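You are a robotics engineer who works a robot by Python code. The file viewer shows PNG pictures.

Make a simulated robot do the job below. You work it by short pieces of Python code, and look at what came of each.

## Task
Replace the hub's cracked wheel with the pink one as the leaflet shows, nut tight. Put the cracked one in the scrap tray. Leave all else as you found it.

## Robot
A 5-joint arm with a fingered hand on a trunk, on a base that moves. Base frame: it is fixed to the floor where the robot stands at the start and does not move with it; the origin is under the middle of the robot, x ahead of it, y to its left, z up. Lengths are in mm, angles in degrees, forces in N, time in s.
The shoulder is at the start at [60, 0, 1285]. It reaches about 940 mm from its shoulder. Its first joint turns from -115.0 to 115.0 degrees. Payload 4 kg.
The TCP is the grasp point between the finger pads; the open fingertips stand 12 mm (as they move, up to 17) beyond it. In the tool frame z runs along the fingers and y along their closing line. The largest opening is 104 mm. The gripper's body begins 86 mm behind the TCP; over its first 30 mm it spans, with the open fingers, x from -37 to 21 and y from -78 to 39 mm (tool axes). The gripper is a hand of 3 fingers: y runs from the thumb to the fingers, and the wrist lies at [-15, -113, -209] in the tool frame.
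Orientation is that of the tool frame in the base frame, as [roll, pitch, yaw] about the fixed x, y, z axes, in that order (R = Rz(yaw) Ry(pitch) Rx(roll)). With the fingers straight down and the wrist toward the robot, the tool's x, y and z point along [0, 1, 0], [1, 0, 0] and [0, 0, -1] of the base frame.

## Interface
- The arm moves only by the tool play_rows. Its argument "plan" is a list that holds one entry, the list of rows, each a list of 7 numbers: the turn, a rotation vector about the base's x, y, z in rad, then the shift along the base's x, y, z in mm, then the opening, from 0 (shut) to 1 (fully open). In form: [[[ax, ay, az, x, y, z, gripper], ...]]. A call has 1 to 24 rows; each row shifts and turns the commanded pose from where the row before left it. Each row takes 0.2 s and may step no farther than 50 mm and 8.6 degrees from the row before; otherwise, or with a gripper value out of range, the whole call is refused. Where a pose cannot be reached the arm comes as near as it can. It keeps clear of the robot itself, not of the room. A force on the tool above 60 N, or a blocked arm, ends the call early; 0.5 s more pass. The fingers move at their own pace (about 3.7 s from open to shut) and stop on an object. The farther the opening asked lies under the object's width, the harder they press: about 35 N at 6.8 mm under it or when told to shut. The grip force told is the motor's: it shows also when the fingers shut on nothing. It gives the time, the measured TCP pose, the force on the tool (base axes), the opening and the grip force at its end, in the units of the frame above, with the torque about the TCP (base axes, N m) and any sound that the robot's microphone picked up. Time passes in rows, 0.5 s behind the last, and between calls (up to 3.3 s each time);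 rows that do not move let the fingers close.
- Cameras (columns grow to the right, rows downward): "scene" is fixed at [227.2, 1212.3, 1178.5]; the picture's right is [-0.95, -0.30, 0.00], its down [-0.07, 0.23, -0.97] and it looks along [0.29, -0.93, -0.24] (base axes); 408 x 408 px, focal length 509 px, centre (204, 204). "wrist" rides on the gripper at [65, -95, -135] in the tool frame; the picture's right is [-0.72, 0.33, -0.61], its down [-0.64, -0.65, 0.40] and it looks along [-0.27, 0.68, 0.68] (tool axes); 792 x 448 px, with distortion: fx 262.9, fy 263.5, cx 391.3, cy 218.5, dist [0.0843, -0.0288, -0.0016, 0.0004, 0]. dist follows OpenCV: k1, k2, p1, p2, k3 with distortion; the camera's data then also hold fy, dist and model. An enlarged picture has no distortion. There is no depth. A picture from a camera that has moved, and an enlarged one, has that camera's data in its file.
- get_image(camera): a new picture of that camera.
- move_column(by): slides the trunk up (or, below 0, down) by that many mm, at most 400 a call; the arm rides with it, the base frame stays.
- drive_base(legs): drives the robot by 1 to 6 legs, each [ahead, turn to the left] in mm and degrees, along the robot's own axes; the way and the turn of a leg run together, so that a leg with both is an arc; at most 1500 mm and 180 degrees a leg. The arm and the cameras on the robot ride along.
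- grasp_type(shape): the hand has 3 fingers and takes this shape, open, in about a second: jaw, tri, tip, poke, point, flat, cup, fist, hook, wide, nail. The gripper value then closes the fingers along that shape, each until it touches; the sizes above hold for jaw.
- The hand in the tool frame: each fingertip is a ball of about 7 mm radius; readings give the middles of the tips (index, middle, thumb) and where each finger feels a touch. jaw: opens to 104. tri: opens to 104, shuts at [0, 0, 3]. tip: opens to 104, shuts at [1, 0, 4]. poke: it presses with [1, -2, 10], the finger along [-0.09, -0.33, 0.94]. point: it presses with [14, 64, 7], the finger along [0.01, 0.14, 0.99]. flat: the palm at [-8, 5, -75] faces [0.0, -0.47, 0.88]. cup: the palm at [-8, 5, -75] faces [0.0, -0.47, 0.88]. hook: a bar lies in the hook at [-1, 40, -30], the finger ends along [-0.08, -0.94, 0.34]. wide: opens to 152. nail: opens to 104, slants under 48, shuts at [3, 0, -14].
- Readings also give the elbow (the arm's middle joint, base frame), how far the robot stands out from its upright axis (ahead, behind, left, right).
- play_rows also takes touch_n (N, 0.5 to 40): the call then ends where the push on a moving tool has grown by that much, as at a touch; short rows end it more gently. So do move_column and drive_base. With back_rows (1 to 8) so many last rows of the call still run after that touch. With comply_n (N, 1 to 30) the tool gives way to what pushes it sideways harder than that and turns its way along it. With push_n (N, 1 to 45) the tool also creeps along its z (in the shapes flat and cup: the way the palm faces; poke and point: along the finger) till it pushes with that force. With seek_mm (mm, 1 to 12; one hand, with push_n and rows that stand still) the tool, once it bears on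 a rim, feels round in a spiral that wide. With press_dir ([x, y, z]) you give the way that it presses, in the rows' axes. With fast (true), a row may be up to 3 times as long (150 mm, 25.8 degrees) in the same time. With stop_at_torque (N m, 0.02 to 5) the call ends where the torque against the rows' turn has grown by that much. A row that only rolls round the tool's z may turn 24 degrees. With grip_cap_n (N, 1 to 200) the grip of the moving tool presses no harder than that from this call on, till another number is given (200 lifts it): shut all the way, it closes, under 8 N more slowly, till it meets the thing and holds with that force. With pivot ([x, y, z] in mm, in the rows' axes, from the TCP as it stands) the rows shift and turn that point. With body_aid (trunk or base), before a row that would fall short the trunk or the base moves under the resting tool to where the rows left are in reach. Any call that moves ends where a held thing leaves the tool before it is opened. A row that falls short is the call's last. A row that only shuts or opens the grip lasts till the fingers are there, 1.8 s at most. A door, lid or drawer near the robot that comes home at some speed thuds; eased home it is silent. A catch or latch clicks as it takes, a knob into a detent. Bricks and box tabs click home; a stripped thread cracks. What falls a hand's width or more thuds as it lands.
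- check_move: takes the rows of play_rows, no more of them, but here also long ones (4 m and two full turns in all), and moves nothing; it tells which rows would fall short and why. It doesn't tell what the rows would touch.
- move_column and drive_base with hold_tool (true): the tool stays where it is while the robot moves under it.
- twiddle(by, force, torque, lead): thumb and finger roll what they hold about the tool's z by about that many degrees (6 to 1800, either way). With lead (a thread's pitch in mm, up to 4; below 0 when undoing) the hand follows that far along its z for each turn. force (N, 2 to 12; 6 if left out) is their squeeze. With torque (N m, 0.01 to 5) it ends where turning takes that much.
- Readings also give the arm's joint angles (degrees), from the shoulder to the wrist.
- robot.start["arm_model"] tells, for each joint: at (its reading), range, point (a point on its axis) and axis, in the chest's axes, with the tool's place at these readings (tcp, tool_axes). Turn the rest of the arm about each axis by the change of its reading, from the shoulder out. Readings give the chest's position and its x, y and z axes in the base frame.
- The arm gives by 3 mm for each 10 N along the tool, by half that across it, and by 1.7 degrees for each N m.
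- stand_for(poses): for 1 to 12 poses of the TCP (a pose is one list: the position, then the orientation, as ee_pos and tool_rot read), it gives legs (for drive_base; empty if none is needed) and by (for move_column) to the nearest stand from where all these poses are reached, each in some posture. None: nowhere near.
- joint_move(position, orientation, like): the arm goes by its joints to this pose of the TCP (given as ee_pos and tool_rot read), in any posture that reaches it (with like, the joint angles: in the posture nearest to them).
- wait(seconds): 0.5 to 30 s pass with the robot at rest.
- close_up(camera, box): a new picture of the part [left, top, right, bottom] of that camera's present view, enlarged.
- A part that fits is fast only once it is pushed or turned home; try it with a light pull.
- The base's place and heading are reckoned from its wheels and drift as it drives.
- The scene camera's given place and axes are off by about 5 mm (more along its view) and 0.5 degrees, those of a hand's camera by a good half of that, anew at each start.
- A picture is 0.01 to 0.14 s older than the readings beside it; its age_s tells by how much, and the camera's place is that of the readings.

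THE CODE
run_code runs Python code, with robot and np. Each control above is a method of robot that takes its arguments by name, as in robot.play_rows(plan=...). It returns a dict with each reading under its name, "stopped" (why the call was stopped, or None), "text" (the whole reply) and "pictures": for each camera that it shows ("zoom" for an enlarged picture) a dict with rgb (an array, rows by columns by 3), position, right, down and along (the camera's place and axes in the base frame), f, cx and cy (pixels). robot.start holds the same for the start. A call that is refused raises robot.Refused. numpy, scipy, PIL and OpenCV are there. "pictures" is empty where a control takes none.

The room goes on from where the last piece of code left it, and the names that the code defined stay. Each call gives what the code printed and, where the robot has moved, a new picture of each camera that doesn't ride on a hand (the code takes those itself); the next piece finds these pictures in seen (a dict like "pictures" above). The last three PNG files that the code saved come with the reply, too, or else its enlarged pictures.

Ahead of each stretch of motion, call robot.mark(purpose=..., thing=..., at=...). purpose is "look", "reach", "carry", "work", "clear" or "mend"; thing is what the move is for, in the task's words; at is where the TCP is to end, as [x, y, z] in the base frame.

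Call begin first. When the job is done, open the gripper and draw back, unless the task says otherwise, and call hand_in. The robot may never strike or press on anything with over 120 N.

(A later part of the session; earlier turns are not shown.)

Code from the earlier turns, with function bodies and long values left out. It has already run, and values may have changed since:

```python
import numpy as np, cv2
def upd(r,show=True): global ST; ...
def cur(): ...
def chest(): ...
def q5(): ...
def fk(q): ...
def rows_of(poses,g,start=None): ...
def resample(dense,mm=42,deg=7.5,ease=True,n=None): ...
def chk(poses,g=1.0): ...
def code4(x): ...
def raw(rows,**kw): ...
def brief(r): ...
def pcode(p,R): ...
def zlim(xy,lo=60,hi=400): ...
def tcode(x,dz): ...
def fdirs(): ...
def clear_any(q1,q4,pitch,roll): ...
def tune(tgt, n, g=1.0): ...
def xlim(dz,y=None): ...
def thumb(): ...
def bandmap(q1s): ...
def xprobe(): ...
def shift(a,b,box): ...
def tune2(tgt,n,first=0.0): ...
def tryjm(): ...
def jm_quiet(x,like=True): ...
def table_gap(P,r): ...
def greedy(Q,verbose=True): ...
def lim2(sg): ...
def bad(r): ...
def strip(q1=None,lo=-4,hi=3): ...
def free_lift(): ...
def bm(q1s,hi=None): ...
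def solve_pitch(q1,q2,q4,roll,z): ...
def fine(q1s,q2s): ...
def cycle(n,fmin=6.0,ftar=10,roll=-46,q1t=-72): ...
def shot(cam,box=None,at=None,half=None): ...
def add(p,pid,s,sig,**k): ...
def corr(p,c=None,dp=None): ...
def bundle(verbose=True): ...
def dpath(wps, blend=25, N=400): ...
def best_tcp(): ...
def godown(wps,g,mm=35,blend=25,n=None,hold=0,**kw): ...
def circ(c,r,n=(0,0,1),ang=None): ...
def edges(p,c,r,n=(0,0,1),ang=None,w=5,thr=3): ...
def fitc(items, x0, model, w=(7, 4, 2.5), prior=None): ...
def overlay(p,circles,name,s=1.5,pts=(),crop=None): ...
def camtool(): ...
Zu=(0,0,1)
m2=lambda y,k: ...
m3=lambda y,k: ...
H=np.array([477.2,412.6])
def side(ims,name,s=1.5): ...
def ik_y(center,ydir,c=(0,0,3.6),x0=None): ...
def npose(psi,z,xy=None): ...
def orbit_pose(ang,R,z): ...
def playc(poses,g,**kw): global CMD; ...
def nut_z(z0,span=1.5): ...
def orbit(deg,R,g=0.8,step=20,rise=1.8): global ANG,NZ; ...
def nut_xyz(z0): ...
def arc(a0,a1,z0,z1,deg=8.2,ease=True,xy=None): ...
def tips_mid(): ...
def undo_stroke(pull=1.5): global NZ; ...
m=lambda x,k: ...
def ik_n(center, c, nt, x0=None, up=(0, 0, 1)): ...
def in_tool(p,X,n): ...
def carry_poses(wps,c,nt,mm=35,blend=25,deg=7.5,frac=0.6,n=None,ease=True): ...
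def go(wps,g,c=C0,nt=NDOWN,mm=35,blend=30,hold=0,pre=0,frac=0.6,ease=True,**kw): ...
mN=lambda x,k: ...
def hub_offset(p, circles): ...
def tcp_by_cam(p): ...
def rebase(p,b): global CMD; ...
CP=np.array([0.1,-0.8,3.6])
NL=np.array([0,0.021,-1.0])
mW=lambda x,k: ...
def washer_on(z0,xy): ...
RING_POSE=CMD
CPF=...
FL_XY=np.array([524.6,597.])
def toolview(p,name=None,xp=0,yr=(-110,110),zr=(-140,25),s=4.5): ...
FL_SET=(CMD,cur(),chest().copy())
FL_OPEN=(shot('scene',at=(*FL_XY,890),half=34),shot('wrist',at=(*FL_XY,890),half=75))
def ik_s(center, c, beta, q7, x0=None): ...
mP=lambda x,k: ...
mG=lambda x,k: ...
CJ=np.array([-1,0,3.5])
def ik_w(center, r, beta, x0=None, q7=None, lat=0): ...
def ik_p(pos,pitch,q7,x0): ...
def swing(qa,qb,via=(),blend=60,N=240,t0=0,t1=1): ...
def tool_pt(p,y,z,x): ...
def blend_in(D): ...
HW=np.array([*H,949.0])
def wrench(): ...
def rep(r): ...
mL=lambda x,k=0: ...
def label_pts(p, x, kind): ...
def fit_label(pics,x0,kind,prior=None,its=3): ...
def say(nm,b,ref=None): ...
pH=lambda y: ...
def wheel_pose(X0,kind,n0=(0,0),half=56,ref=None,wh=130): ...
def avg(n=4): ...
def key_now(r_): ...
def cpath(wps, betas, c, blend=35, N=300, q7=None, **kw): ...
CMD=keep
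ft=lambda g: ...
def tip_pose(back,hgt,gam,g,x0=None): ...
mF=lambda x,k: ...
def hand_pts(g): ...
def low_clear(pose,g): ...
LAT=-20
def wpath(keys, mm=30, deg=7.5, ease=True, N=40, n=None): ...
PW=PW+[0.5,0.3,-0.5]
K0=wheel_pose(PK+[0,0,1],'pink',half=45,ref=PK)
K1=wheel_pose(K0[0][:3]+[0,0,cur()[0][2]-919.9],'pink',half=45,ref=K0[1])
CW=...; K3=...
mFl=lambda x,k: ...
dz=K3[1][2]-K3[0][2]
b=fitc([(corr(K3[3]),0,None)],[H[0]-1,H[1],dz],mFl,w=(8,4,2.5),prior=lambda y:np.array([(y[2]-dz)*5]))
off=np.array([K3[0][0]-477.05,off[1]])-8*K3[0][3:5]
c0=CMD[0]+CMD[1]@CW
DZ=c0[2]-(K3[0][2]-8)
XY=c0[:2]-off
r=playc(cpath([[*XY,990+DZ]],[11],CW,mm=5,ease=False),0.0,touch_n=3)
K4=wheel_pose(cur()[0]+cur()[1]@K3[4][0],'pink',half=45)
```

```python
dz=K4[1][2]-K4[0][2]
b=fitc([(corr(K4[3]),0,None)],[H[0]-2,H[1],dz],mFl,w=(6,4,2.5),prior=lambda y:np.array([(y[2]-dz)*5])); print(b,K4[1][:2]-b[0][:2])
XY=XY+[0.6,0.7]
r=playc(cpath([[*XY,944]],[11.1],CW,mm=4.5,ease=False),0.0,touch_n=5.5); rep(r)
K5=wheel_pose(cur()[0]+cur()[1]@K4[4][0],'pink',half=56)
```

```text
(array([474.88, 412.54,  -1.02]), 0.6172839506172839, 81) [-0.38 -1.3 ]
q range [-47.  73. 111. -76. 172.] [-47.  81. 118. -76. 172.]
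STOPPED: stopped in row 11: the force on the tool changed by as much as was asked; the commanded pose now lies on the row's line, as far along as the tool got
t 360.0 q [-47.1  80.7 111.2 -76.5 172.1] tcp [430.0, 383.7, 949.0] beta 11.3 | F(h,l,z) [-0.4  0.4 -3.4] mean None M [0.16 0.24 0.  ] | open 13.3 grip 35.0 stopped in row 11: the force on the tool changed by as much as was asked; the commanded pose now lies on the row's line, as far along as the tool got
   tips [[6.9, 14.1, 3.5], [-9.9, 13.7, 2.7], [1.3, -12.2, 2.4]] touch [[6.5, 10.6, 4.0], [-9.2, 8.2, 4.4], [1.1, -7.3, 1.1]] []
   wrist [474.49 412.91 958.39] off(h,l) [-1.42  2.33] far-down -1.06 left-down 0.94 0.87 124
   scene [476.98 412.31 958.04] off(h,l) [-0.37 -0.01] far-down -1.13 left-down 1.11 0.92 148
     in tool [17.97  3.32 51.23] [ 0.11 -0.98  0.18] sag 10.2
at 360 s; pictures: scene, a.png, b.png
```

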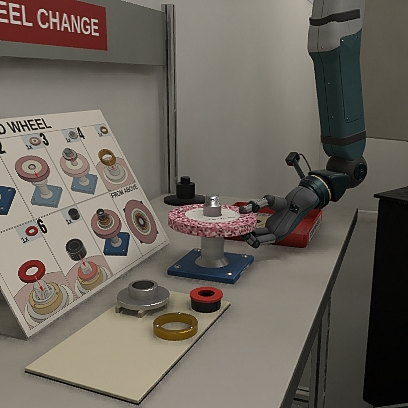

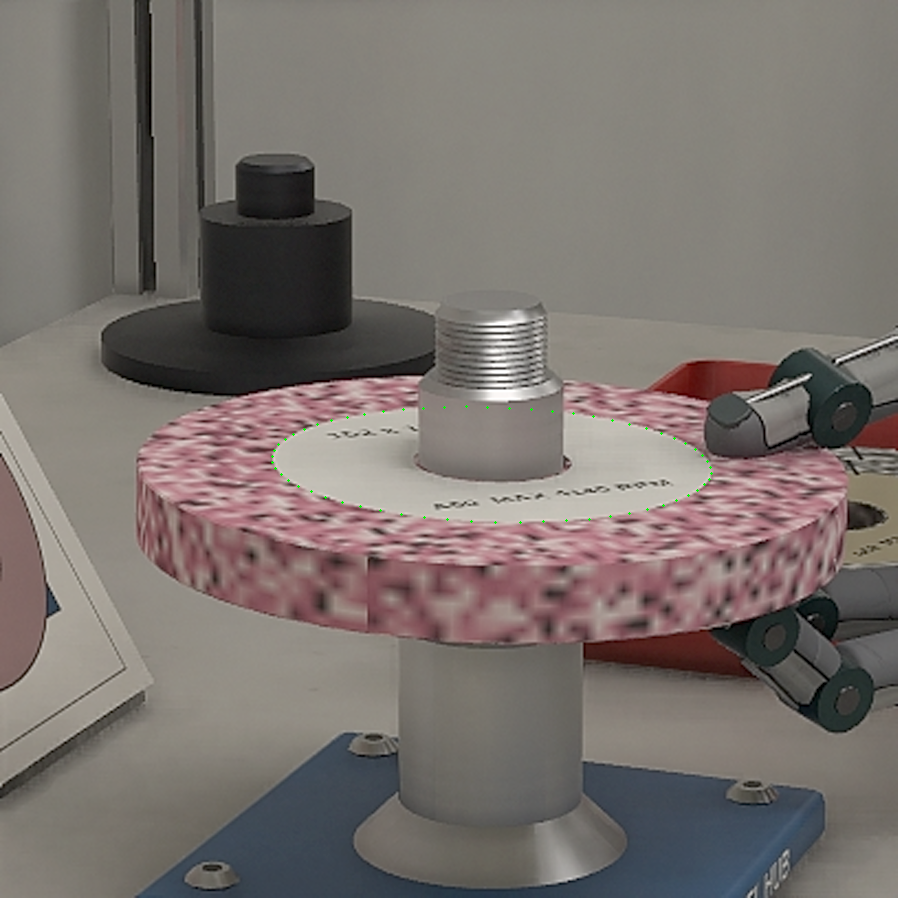

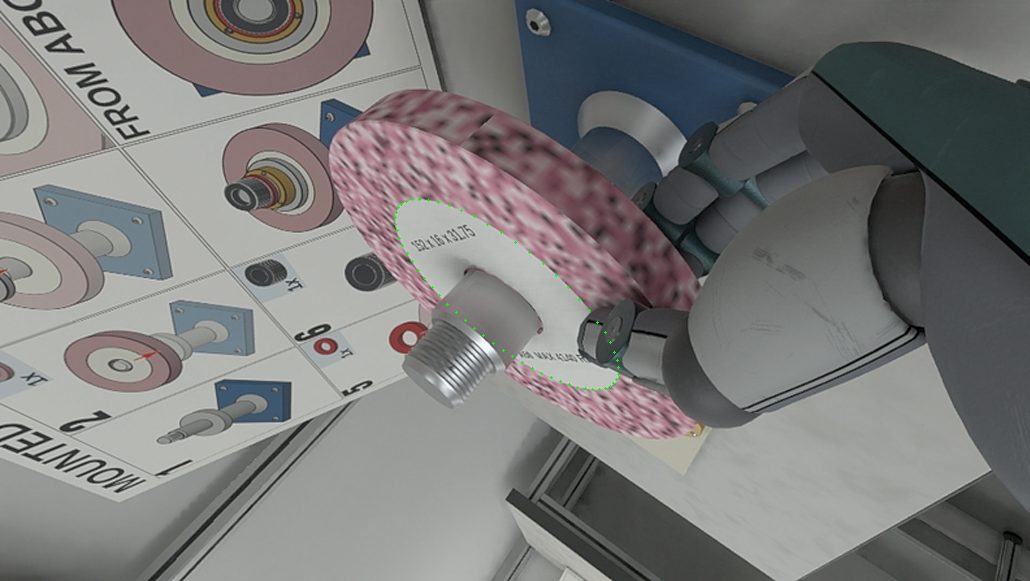

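```python
p,R=CMD; h=R[:,2]*[1,1,0]; h/=np.linalg.norm(h); K=p+R@CJ+46.3*h+LAT*np.cross(Zu,h); print(K)
Q7=171.0; K1_=np.r_[K[:2],949.0]
robot.mark(purpose='clear',thing='pink wheel',at=fk(ik_w(K1_,100,5,lat=LAT))[0].round().tolist())
P=[CMD]+wpath([(K,46.3,11.3,171.9),(K1_,46.8,8.5,171.5)],n=3,ease=False)
r=playc(P,[0.19,0.24,0.28,0.28]); rep(r)
if not bad(r) and r.get('touch') is None:
    r=playc(wpath([(K1_,46.8,8.5,171.5),(K1_,100,5,170.5)],mm=20),0.30); rep(r)
K6=wheel_pose([*H,957.1],'pink',half=56)
```

```text
[475.6  411.23 949.56]
t 362.4 q [-46.9  78.9 112.5 -73.2 171.7] tcp [431.0, 383.1, 948.3] beta 8.6 | F(h,l,z) [-0.1  0.3  0.9] mean None M [0.   0.06 0.04] | open 29.2 grip 0.1 None
   tips [[6.0, 20.7, 4.9], [-10.2, 20.7, 3.9], [0.2, -22.5, 2.5]] touch None []
t 363.5 q [-46.3  77.9 121.1 -77.4 170.3] tcp [398.1, 340.8, 947.9] beta 4.9 | F(h,l,z) [ 0.1 -0.1  0.1] mean None M [-0.05 -0.    0.03] | open 31.3 grip 0.1 None
   tips [[6.0, 21.6, 3.9], [-11.0, 23.2, 3.1], [0.2, -22.5, 2.5]] touch None []
   wrist [474.53 411.5  956.62] off(h,l) [-2.51  1.43] far-down -0.01 left-down -0.01 0.94 141
   scene [477.67 410.9  956.67] off(h,l) [-1.05 -1.42] far-down 0.04 left-down 0.05 0.95 149
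     in tool [ 17.08   3.02 103.85] [ 0.14 -0.99  0.09] sag 4.9
at 363 s; pictures: scene, a.png, b.png
```

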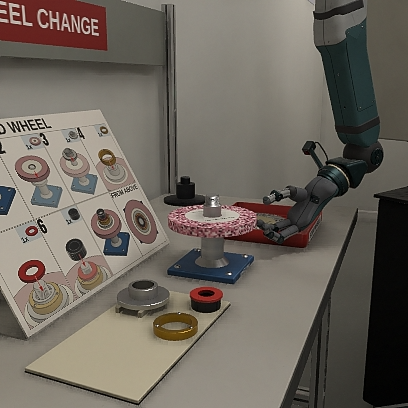

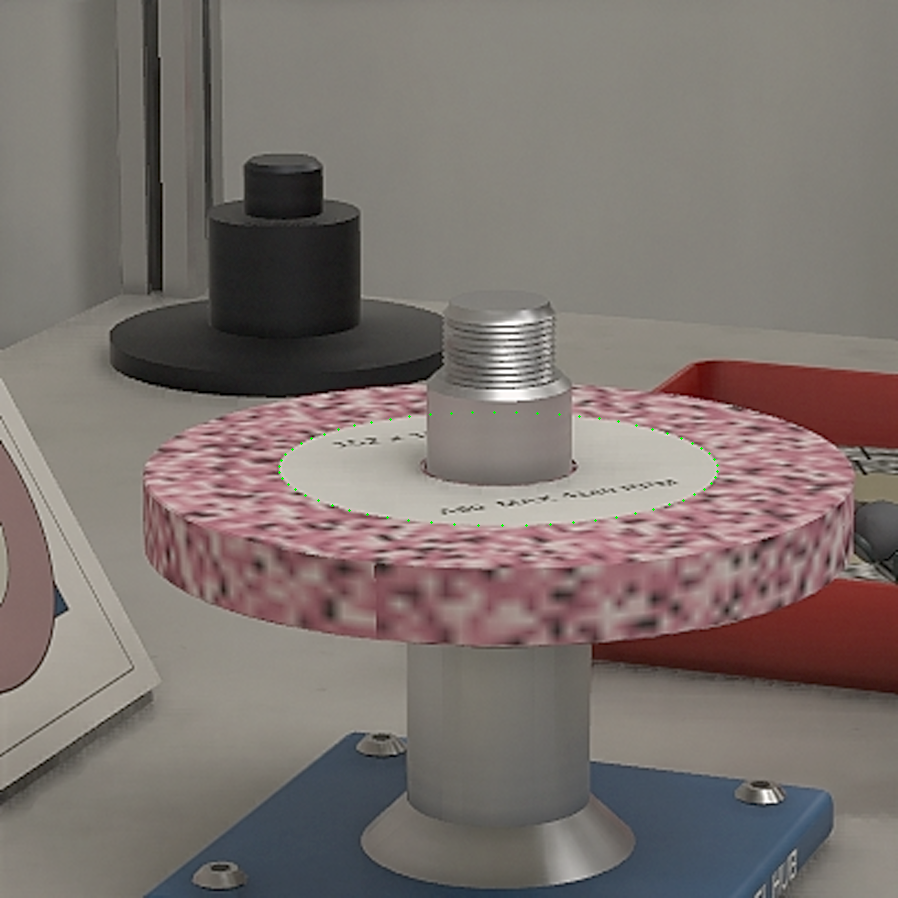

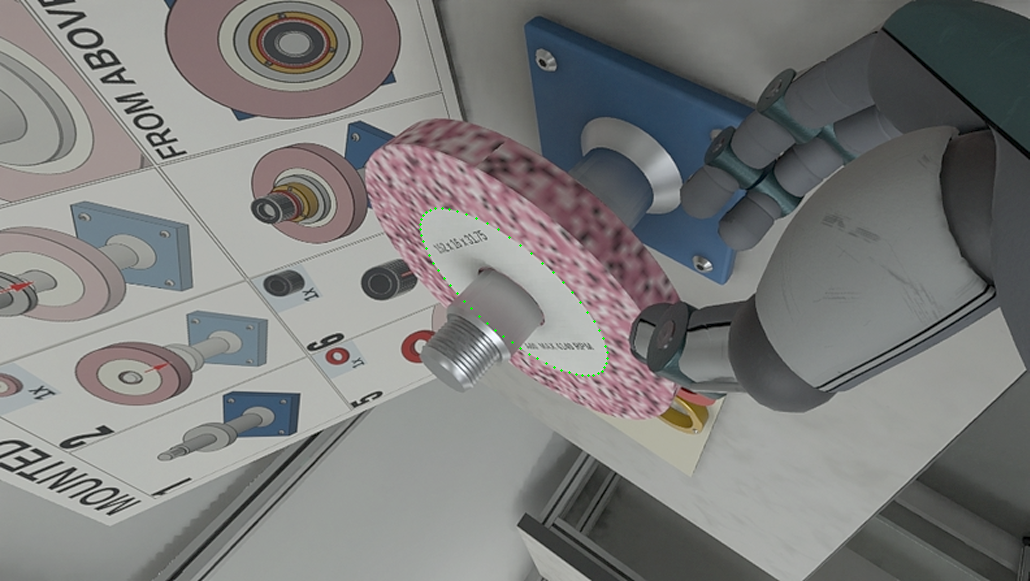

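```python
l1=shot('scene',box=[60,110,180,230]); l2=shot('scene',box=[0,200,120,320]); l3=shot('scene',box=[84,180,174,270]); side([l1,l2,l3],'a.png',1.3)
pw=shot('wrist'); side([pw],'b.png',1.5)
FL1=shot('scene',at=(*FL_XY,890),half=34)
mS=lambda x,k:((x[0],x[1],x[2]),(15.86,20.48)[k],(x[3],x[4],1))
bf=fitc([(corr(FL1),0,None),(corr(FL1),1,None),(corr(FL_OPEN[1]),0,None),(corr(FL_OPEN[1]),1,None)],[*FL_XY,896.8,0,0],mS,w=(10,5,2.5)); print(bf,FL_SET[0][0],tcp_by_cam(FL_OPEN[1]))
def clear_all(pose,g):
    p,R=pose; o=[]
    for c_,r_ in hand_pts(g):
        X=p+R@np.array(c_,float); d=np.linalg.norm(X[:2]-H)
        o.append(min(np.hypot(max(d-76,0),max(X[2]-957,941-X[2],0)),np.hypot(max(d-16,0),max(X[2]-994,0)),X[2]-866)-r_)
    return round(min(o))
qb=ik_n([*bf[0][:2],1000],CPF,NL,x0=[-51,85,45,12,0]); print(qb)
Q=swing(q5(),qb,via=[[388,345,1060],[440,480,1080]],blend=60,N=900)
P=resample(blend_in([fk(x) for x in Q]),mm=40,deg=7.7,n=24); gs=list(np.linspace(0.3,0.9,24))
rw=np.array(rows_of(P,gs,CMD)); print(np.degrees(np.linalg.norm(rw[:,:3],axis=1)).round(1),Q.min(0),Q.max(0)); print([clear_all(p_,g_) for p_,g_ in zip(P,gs)]); print(chk(P,gs))
```

```text
(array([524.04, 598.09, 897.41,  -0.  ,  -0.01]), 0.7932584269662921, 445) [525.1 598.9 894.4] [522.66 599.48 895.88]
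[-51.07  75.82  52.41  13.57  -0.01]
[4.3 7.8 7.8 7.6 7.7 7.7 7.8 7.7 7.7 7.7 7.7 7.7 7.7 7.7 7.7 7.9 7.7 7.7 7.7 7.7 7.7 7.8 5.8 3. ] [-51.07  46.93  52.41 -77.4   -0.01] [-44.64  77.9  133.98  13.57 170.3 ]
[18, 17, 24, 33, 39, 46, 52, 58, 46, 39, 40, 44, 49, 58, 72, 85, 88, 87, 80, 75, 72, 71, 72, 73]
every row is in reach
fingertips at the last pose, as now bent (base frame): [[533.0, 619.0, 1001.0], [547.0, 609.0, 1001.0], [509.0, 580.0, 1001.0]]
at 363 s; pictures: scene, a.png, b.png
```

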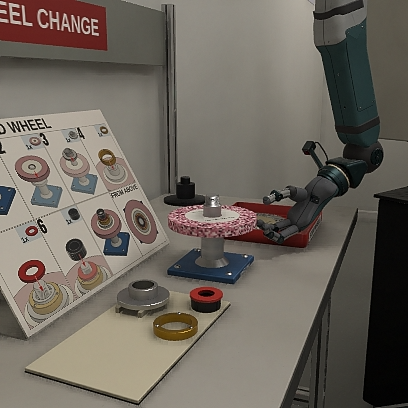

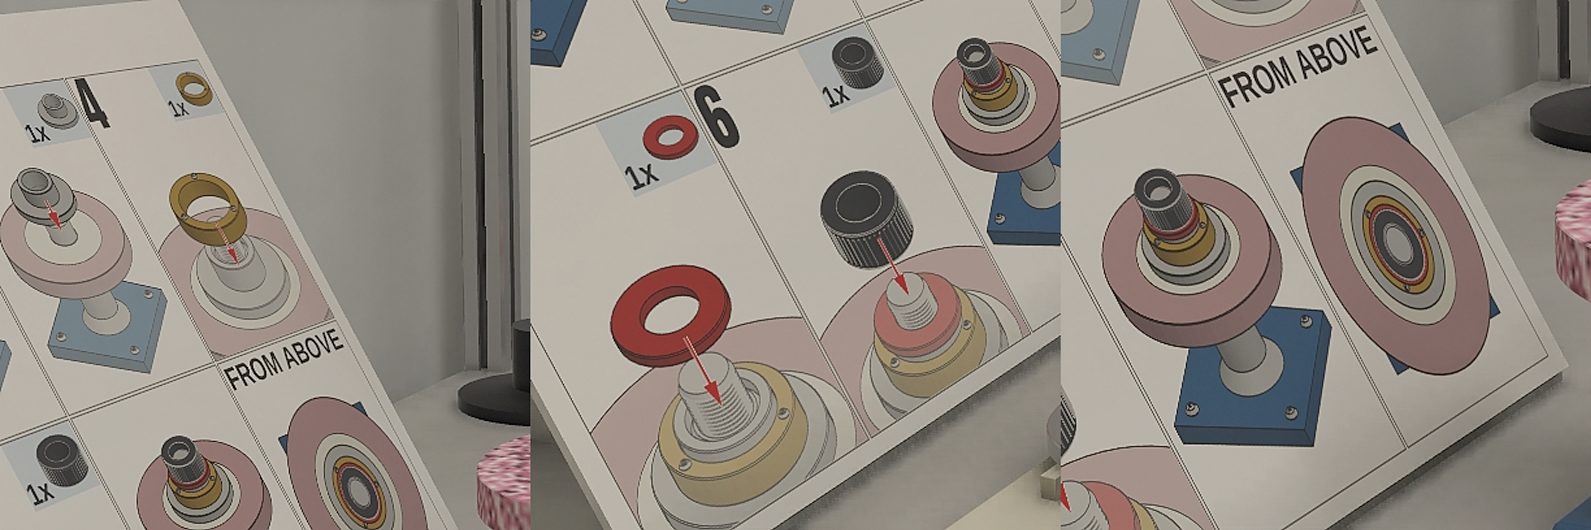

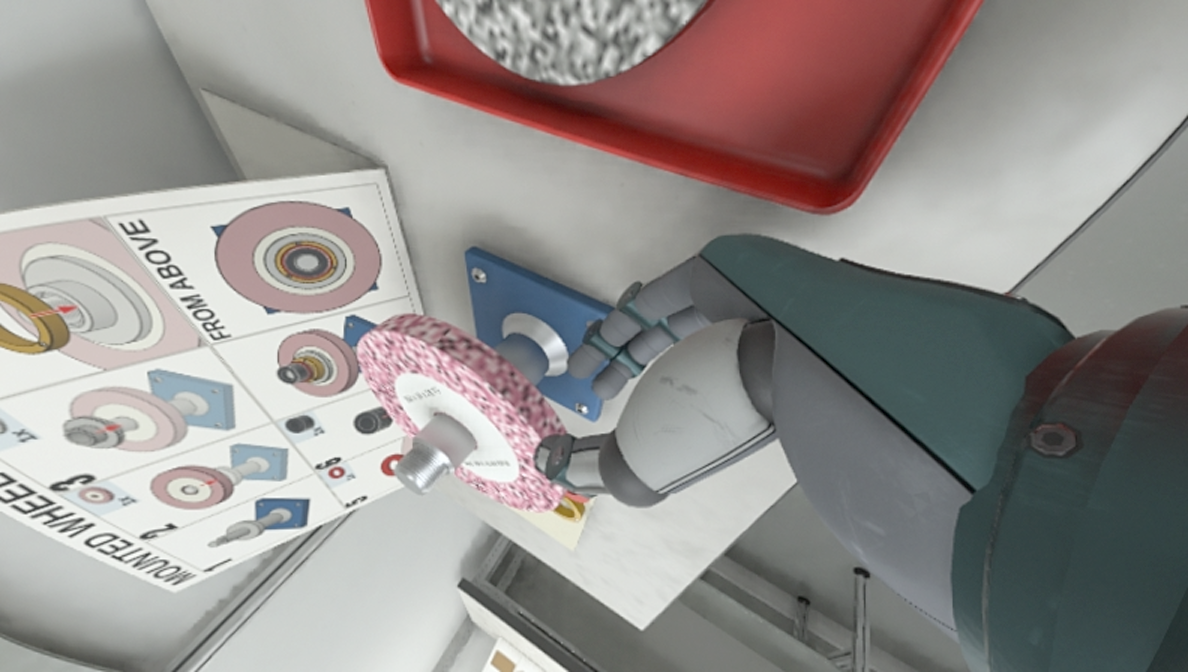

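```python
robot.mark(purpose='reach',thing='flange',at=[524,599,895])
r=playc(P,gs); brief(r)
if not bad(r):
    r=upd(robot.grasp_type(shape='tip'),False); brief(r)
    z0=chest()[2]; r=upd(robot.move_column(by=-52),False); brief(r); CMD=(CMD[0]+[0,0,-52],CMD[1]); print(chest(),CMD[0])
pw=shot('wrist',at=(524,598,897),half=75)
b=fitc([(corr(pw),0,None),(corr(pw),1,None)],bf[0],mS,w=(14,7,3,2.5),prior=lambda y:np.r_[y[3:5]*500,(y[2]-897.2)*1.5]); print(b,tcp_by_cam(pw)); overlay(corr(pw),[mS(b[0],0),mS(b[0],1)],'b.png',1.3)
```

```text
t 369.2 q [-51.   75.6  53.   13.3  -0.2] tcp [523.5, 597.1, 1003.3] [178.9, 0.1, 141.1] F [-0.4, -0.4, -0.5] open 94.0 []
t 370.1 q [-51.   75.6  53.   13.2  -0.2] tcp [523.6, 597.1, 1003.4] [178.9, 0.1, 141.1] F [0.3, 0.2, 0.0] open 103.8 []
t 371.3 q [-51.   75.6  52.8  13.4  -0.2] tcp [524.9, 597.0, 952.0] [178.8, 0.1, 141.1] F [-0.6, 0.2, 0.8] open 103.8 []
[   0.     0.8 1301.7] [524.33 598.28 951.61]
(array([524.62, 596.52, 897.2 ,  -0.  ,   0.  ]), 0.9340659340659341, 182) [524.46 596.86 951.82]
at 371 s; pictures: scene, b.png
```

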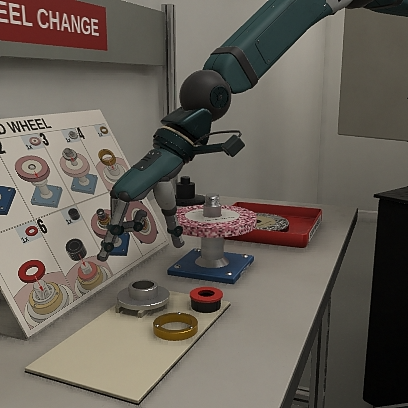

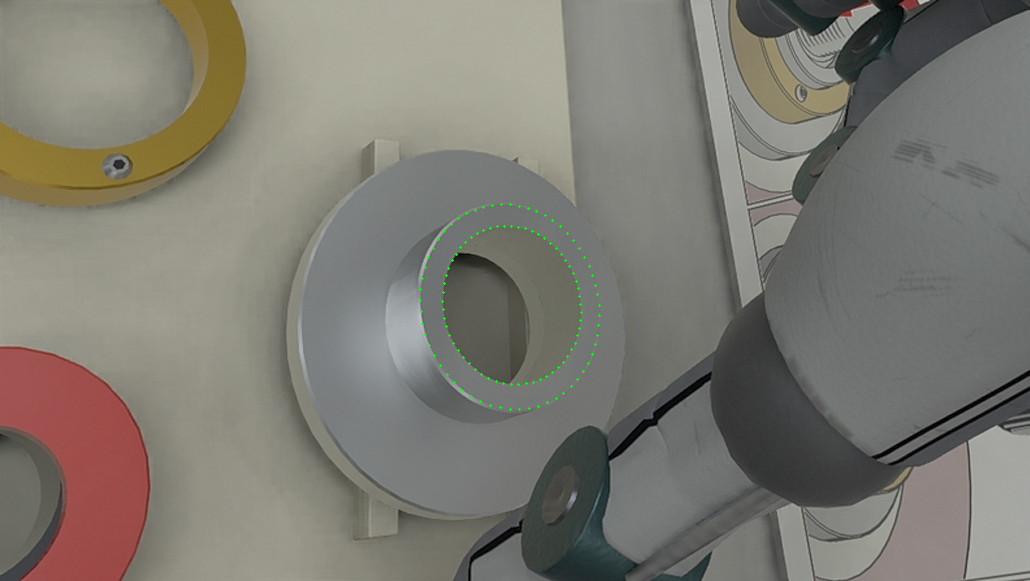

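```python
X=b[0][:3]-tcp_by_cam(pw)+CMD[0]; print(X)
r=go([X-[0,0,5.2]],lambda n:list(np.linspace(0.94,0.5,n)),c=CPF,nt=NL,mm=7.5)
def part_pose(X0,m,name='a.png',n0=(0,0),w=(10,5,2.5),hs=34,hw=75):
    ps=shot('scene',at=X0,half=hs); pw_=shot('wrist',at=X0,half=hw); st=[np.array(d) for d in ((0,0,0),(1,0,0),(-1,0,0),(0,1,0),(0,-1,0),(0,0,1.2),(0,0,-1.2))]
    bw_=max([fitc([(corr(pw_),0,None),(corr(pw_),1,None)],np.r_[X0+d,n0],m,w=w) for d in st],key=lambda t:t[1]*t[2])
    bs_=max([fitc([(corr(ps),0,None),(corr(ps),1,None)],np.r_[bw_[0][:3]+d,n0],m,w=(6,4,2.5),prior=lambda y:np.array([(y[1]-bw_[0][1])*5])) for d in st],key=lambda t:t[1]*t[2])
    for nm,b_ in (('wrist',bw_),('scene',bs_)): print('  ',nm,b_[0][:3].round(2),'tilt',np.degrees(b_[0][3:5]).round(2),round(b_[1],2),b_[2])
    n=np.r_[(bw_[0][3:5]+bs_[0][3:5])/2,1]; n/=np.linalg.norm(n); ct=pw_['R'].T@(bw_[0][:3]-tcp_by_cam(pw_)); nt=pw_['R'].T@n; print('   in tool',ct.round(2),np.round(nt,3).tolist())
    overlay(corr(ps),[m(bs_[0],0),m(bs_[0],1)],'a.png',2); overlay(corr(pw_),[m(bw_[0],0),m(bw_[0],1)],'b.png',1.3)
    return dict(s=bs_[0],w=bw_[0],ps=ps,pw=pw_,ct=ct,nt=nt)
F0=part_pose(np.array([524.5,597.3,897.2]),mS)
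if np.abs(F0['ct']-[0.1,-0.3,-1.6]).max()<1.6:
    r=playc([CMD]*2,0.0,grip_cap_n=16); rep(r); F1=part_pose(F0['w'][:3],mS)
```

```text
[524.49 597.94 896.98]
t 373.6 q [-50.9  84.2  45.2  12.5  -0.3] tcp [524.4, 596.7, 894.7] [178.9, 0.2, 141.1] F [0.3, 0.2, 0.1] open 52.6 []
   wrist [524.63 596.43 896.87] tilt [ 0.04 -0.01] 0.96 207
   scene [524.67 596.38 896.59] tilt [ 0.12 -0.1 ] 0.99 226
   in tool [ 1.04 -0.04 -2.3 ] [-0.005, 0.019, -1.0]
t 375.3 q [-50.9  84.2  45.3  12.4  -0.3] tcp [524.2, 596.5, 894.8] beta -88.9 | F(h,l,z) [-1.2 -0.3 -0.4] mean [-0.6 -0.2  0.2] M [-0.   -0.04  0.  ] | open 36.2 grip 15.9 None
   tips [[0.9, 24.9, 3.5], [-9.5, -3.8, -54.9], [0.1, -24.4, 3.0]] touch [[0.0, 20.5, 4.2], None, [1.9, -20.1, 2.8]] []
   wrist [525.01 596.68 896.57] tilt [-0.13  0.14] 0.89 203
   scene [524.87 596.65 896.61] tilt [ 0.1  -0.13] 0.98 222
   in tool [ 0.93  0.75 -1.89] [-0.003, 0.019, -1.0]
at 375 s; pictures: scene, a.png, b.png
```

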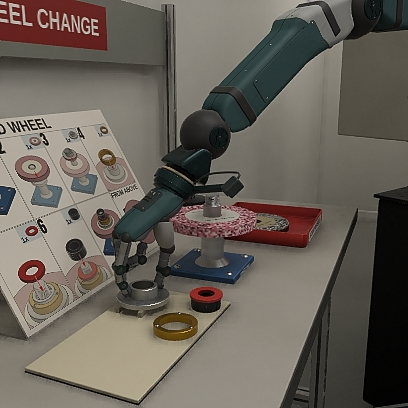

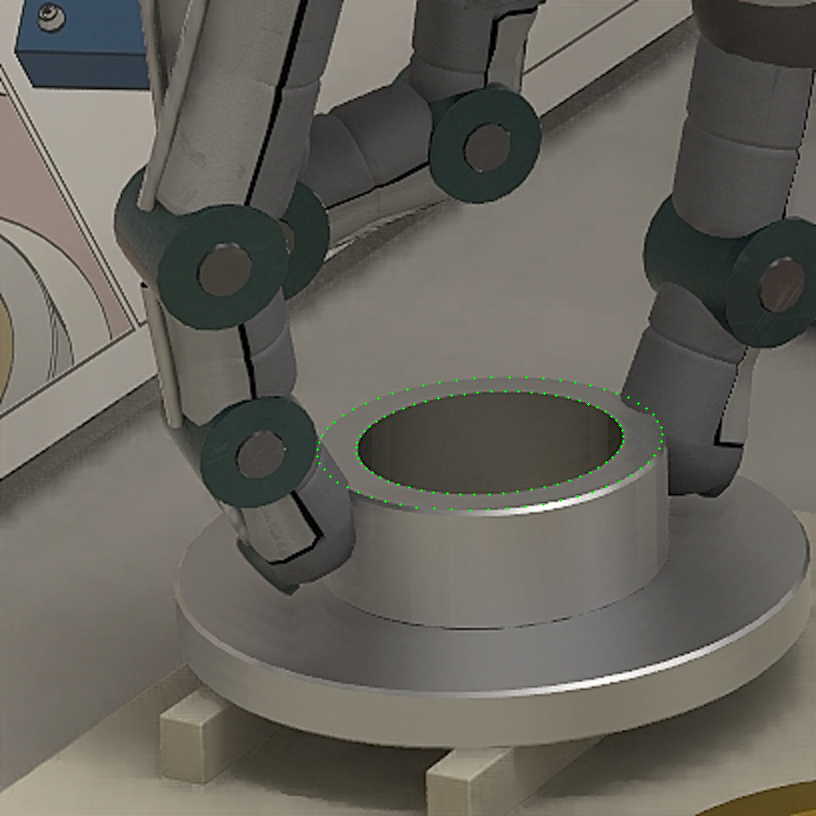

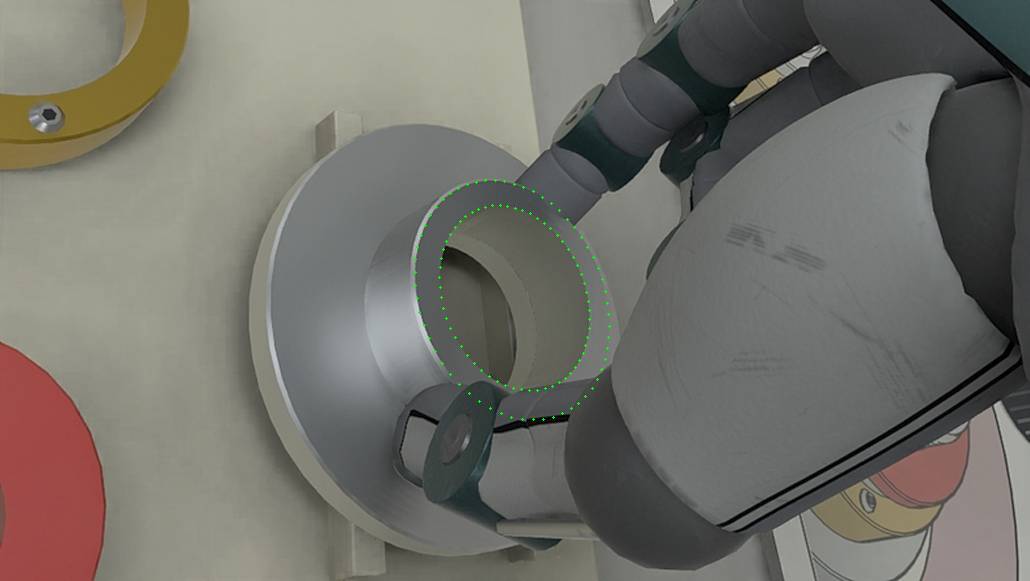

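```python
robot.mark(purpose='carry',thing='flange',at=[477,413,978])
ct,nt=F1['ct'],F1['nt']; c0=CMD[0]+CMD[1]@ct; OFFC=c0-[524.3,597.8,897.0]; print(OFFC)
r=go([c0+[0,0,60],[508,535,1036],[H[0],H[1],1036],[*H,1023]],0.0,c=ct,nt=nt,mm=26,blend=35); rep(r)
F2=part_pose(cur()[0]+cur()[1]@ct,mS)
pw=shot('wrist',at=(*H,975),half=110); bl=fit_label([corr(pw)],[*H,957.1,0,0],'pink',lambda y:y[3:5]*2000); say('label',bl)
```

```text
[0.2  1.48 0.29]
t 378.3 q [-43.   44.  107.1  -9.3  -0.4] tcp [477.5, 410.4, 1020.7] [178.7, 0.3, 133.2] F [0.8, 0.0, -3.4] open 36.0 []
t 378.3 q [-43.   44.  107.1  -9.3  -0.4] tcp [477.5, 410.4, 1020.7] beta -88.7 | F(h,l,z) [ 0.7 -0.4 -3.4] mean None M [-0.03  0.06  0.  ] | open 36.0 grip 16.1 None
   tips [[0.9, 24.9, 3.5], [-9.0, -3.3, -57.9], [1.2, -24.8, 3.1]] touch [[0.5, 20.7, 3.8], None, [0.9, -20.3, 3.2]] []
   wrist [ 477.61  410.77 1021.41] tilt [-0.76  0.22] 0.88 163
   scene [ 477.58  410.78 1021.25] tilt [-1.63  0.38] 0.69 201
   in tool [ 1.18  0.84 -1.67] [0.013, 0.011, -1.0]
   label [475.81 412.15 958.32] off(h,l) [-1.43  0.3 ] far-down -0.00 left-down -0.00 0.48 42
at 378 s; pictures: scene, a.png, b.png
```

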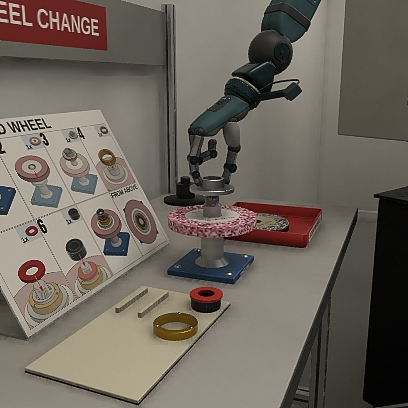

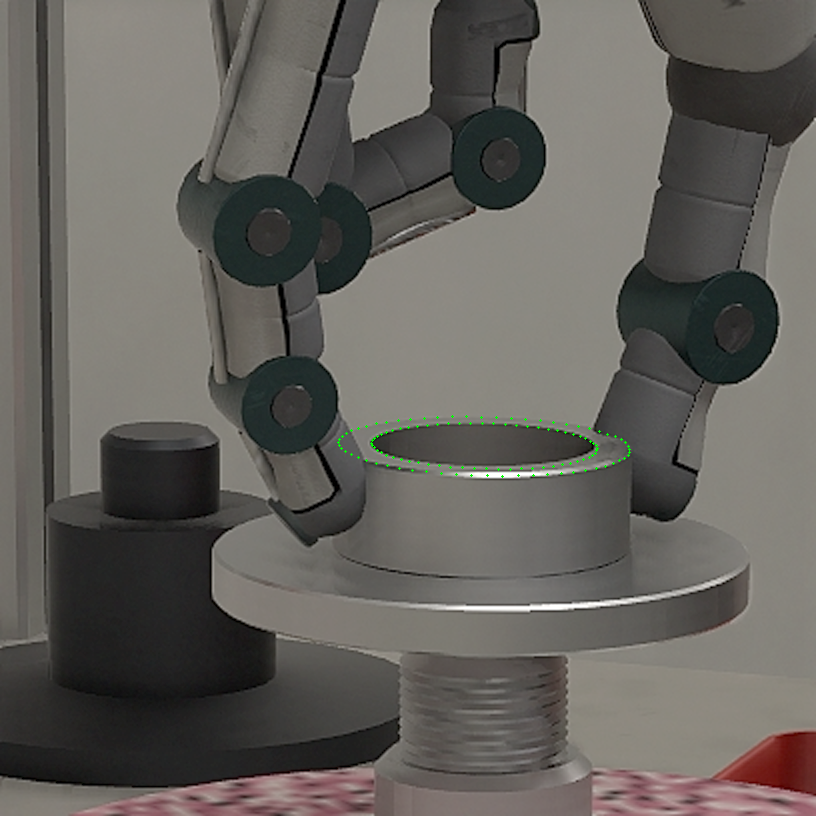

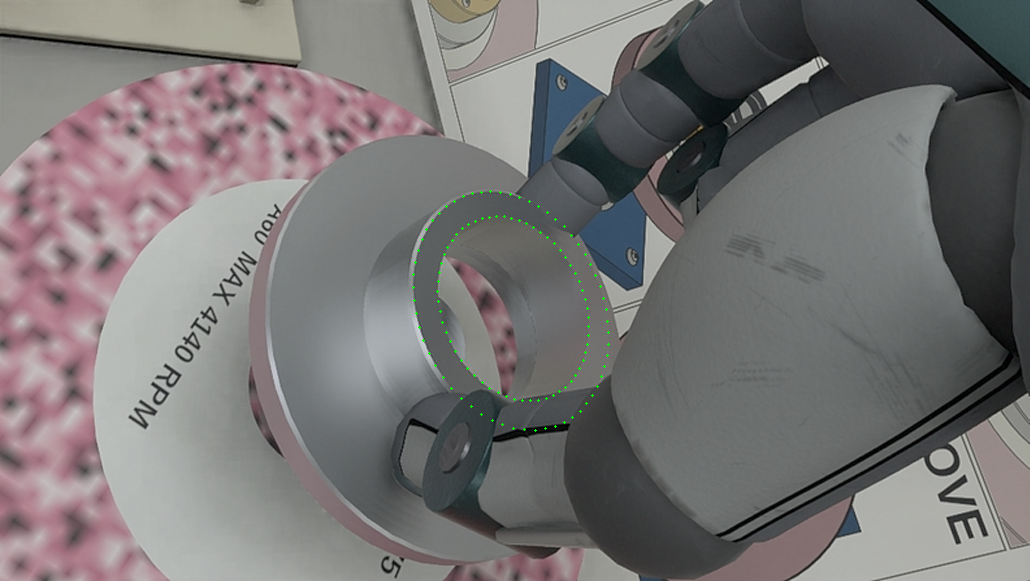

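```python
nt=F2['pw']['R'].T@np.r_[F2['w'][3:5],1]; XY=np.array(H)+[-0.5,1.3]
r=go([[*XY,1018],[*XY,1004]],0.0,c=ct,nt=nt,mm=5,ease=False,touch_n=2.5); 
F3=part_pose(cur()[0]+cur()[1]@ct,mS)
def top_off(F):
    dz=F['w'][2]-F['s'][2]; m=lambda x,k:((x[0],x[1],993.74+dz),10.48,Zu)
    b=max([fitc([(corr(F['pw']),0,None)],np.array(H)+d,m,w=(8,4,2.5)) for d in ((0,0),(1,0),(-1,0),(0,1),(0,-1))],key=lambda t:t[1]*t[2]); print('   spindle top',b)
    overlay(corr(F['pw']),[m(b[0],0)],'c.png',1.0); return F['w'][:2]-b[0]
off=top_off(F3); print(off, 'bottom',off-22*F3['w'][3:5])
```

```text
t 379.5 q [-43.1  46.9 105.8 -10.6   0.5] tcp [478.0, 411.5, 999.7] [179.0, -0.3, 132.7] F [-0.5, 0.5, -2.7] open 36.0 []
   wrist [ 477.95  412.75 1002.83] tilt [-0.14  0.04] 0.89 184
   scene [ 476.99  412.73 1001.68] tilt [ 0.04 -0.12] 0.94 185
   in tool [ 0.93  0.73 -1.38] [0.005, 0.016, -1.0]
   spindle top (array([477.79, 412.37]), 0.96875, 96)
[0.15 0.38] bottom [0.21 0.36]
at 380 s; pictures: scene, a.png, b.png, c.png
```

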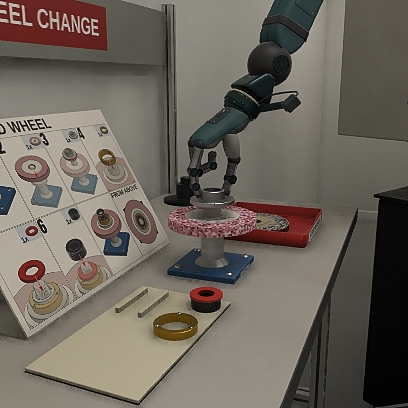

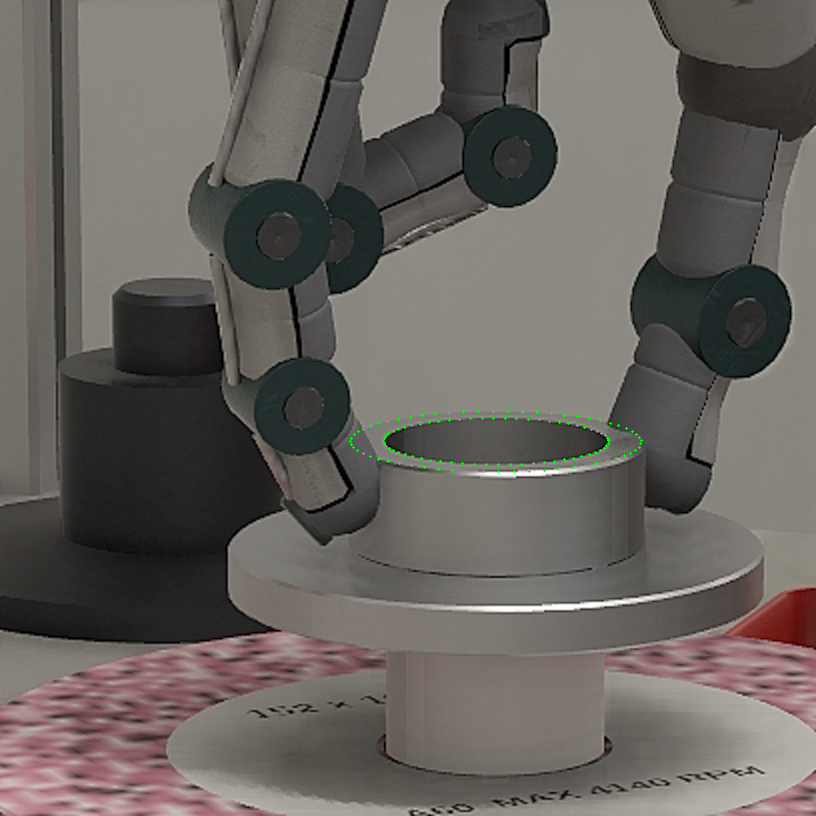

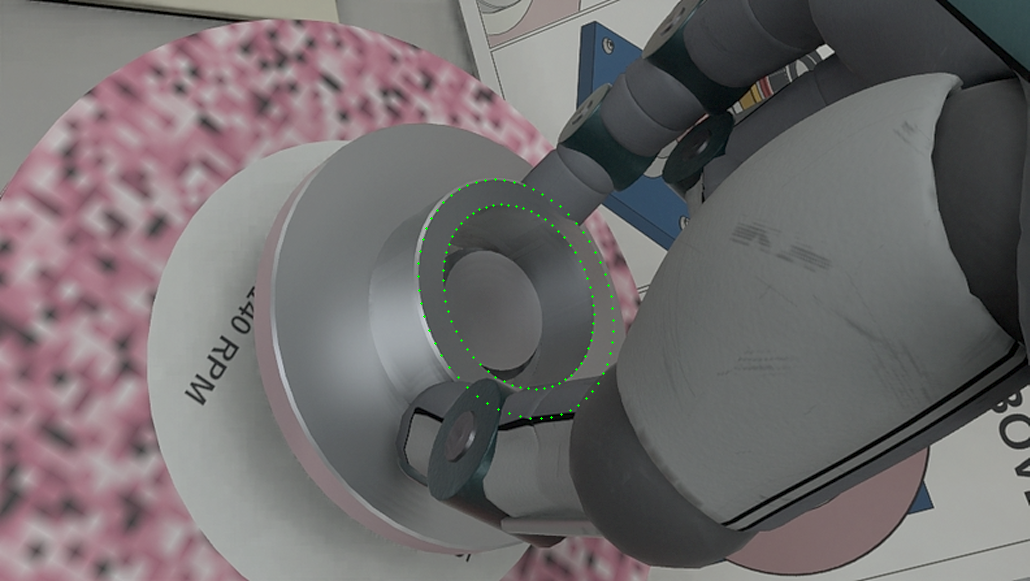

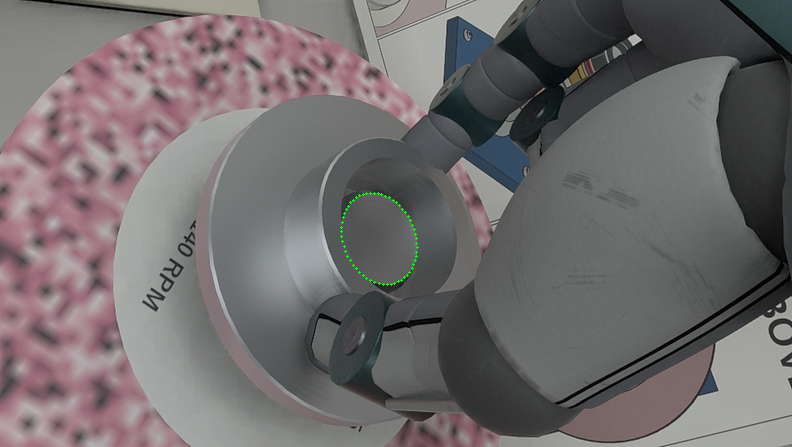

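```python
XY=XY-[0.1,0.3]
r=go([[*XY,977]],0.0,c=ct,nt=nt,mm=4.5,ease=False,touch_n=5); rep(r)
F4=part_pose(cur()[0]+cur()[1]@ct,mS)
mR=lambda x,k:((x[0],x[1],x[2]),(21.64,28.91)[k],(x[3],x[4],1))
ps=shot('scene',at=(452,655,877),half=34); br=fitc([(corr(ps),0,None),(corr(ps),1,None)],[452,655,877,0,0],mR,w=(14,7,3,2.5),prior=lambda y:np.array([(y[2]-877)*3])); print(br,RING_POSE)
```

```text
STOPPED: stopped in row 7: the force on the tool changed by as much as was asked; the commanded pose now lies on the row's line, as far along as the tool got
t 381.6 q [-43.1  50.2 104.7 -12.8   0.4] tcp [477.7, 412.9, 977.6] [178.9, -0.3, 132.7] F [-0.3, -0.1, -0.6] open 36.0 ["stopped in row 7: the force on the tool changed by as much as was asked; the commanded pose now lies on the row's line, as far along as the tool got"]
t 381.6 q [-43.1  50.2 104.7 -12.8   0.4] tcp [477.7, 412.9, 977.6] beta -88.9 | F(h,l,z) [-0.2  0.2 -0.6] mean None M [-0.02  0.03  0.01] | open 36.0 grip 15.8 stopped in row 7: the force on the tool changed by as much as was asked; the commanded pose now lies on the row's line, as far along as the tool got
   tips [[0.9, 24.9, 3.5], [-9.0, -3.3, -57.9], [1.2, -24.8, 3.1]] touch [[0.0, 20.8, 4.3], None, [1.5, -20.0, 2.9]] []
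   wrist [477.99 413.54 978.78] tilt [-0.53  0.09] 0.85 153
   scene [477.18 413.53 979.23] tilt [ 0.06 -0.23] 0.76 180
   in tool [ 1.    1.16 -1.15] [0.007, 0.015, -1.0]
(array([455.63, 647.45, 873.05,   0.  ,  -0.  ]), 0.9144144144144144, 222) (array([451.4, 657.1, 878.9]), array([[-0.85,  0.53,  0.01],
       [ 0.53,  0.85,  0.02],
       [ 0.01,  0.02, -1.  ]]))
at 382 s; pictures: scene, a.png, b.png
```

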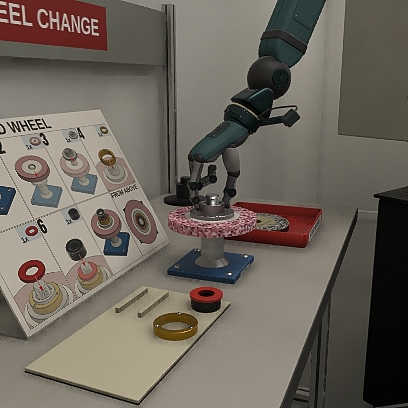

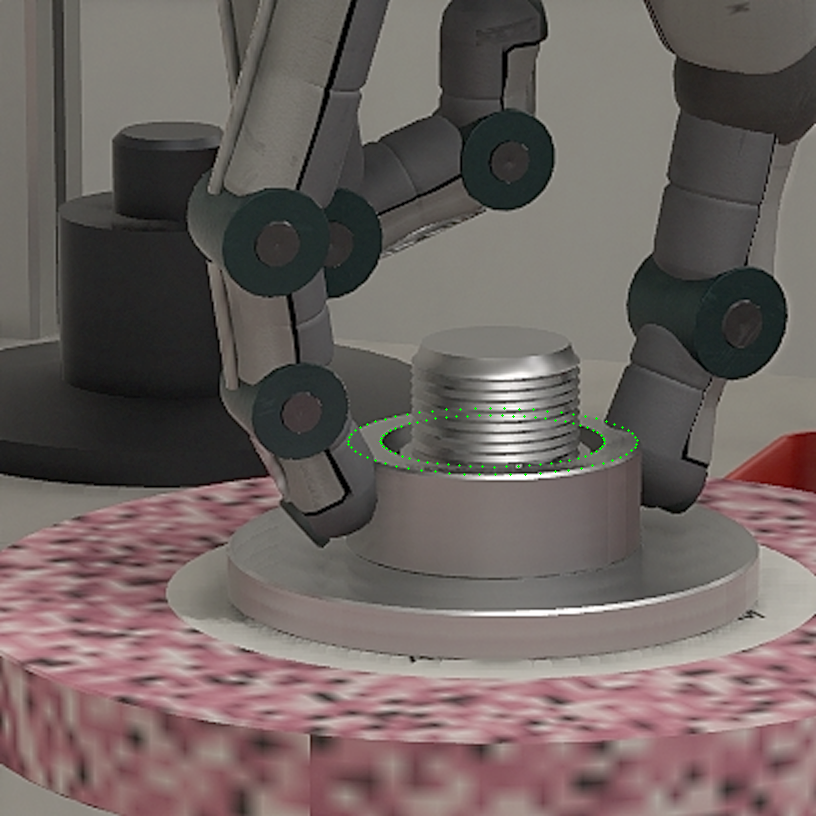

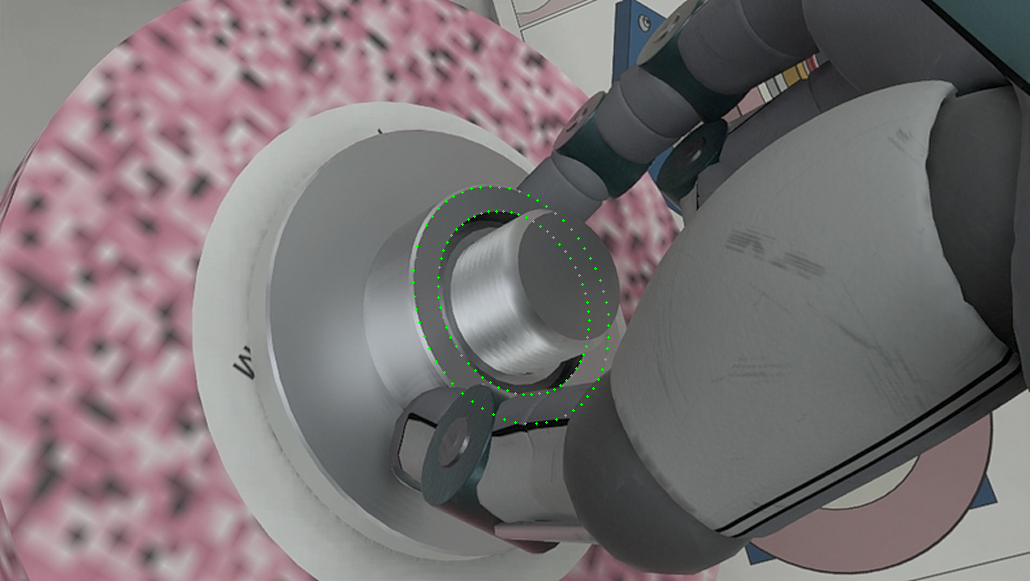

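```python
robot.mark(purpose='clear',thing='flange',at=[477,413,1025])
r=playc([CMD],0.54); brief(r)
robot.mark(purpose='reach',thing='brass ring',at=[452,656,878])
c0=CMD[0]+CMD[1]@CP
r=go([[c0[0],c0[1],1028],[458,600,1000],[452,656,950],[452,656,903]],lambda n:list(np.linspace(0.56,0.66,n)),c=CP,nt=NL,mm=34,blend=28)
R0=part_pose(np.array([452,655,877.]),mR,hw=85); print(CMD[0],tcp_by_cam(R0['pw']))
```

```text
t 382.9 q [-43.   50.1 104.9 -13.    0.4] tcp [477.3, 411.6, 977.7] [178.9, -0.3, 132.7] F [0.1, -0.2, 0.6] open 57.1 []
t 385.7 q [-57.9  83.9  43.8  14.2   0.1] tcp [452.9, 654.4, 904.6] [178.8, -0.1, 147.8] F [-0.3, -0.1, -0.1] open 69.9 []
   wrist [454.28 656.03 876.9 ] tilt [0.41 0.11] 0.98 218
   scene [455.78 647.1  872.87] tilt [ 0.05 -0.06] 0.95 220
   in tool [ 1.02  2.24 29.85] [-0.001, 0.023, -1.0]
[452.47 656.56 906.62] [453.66 653.04 906.69]
at 386 s; pictures: scene, a.png, b.png
```

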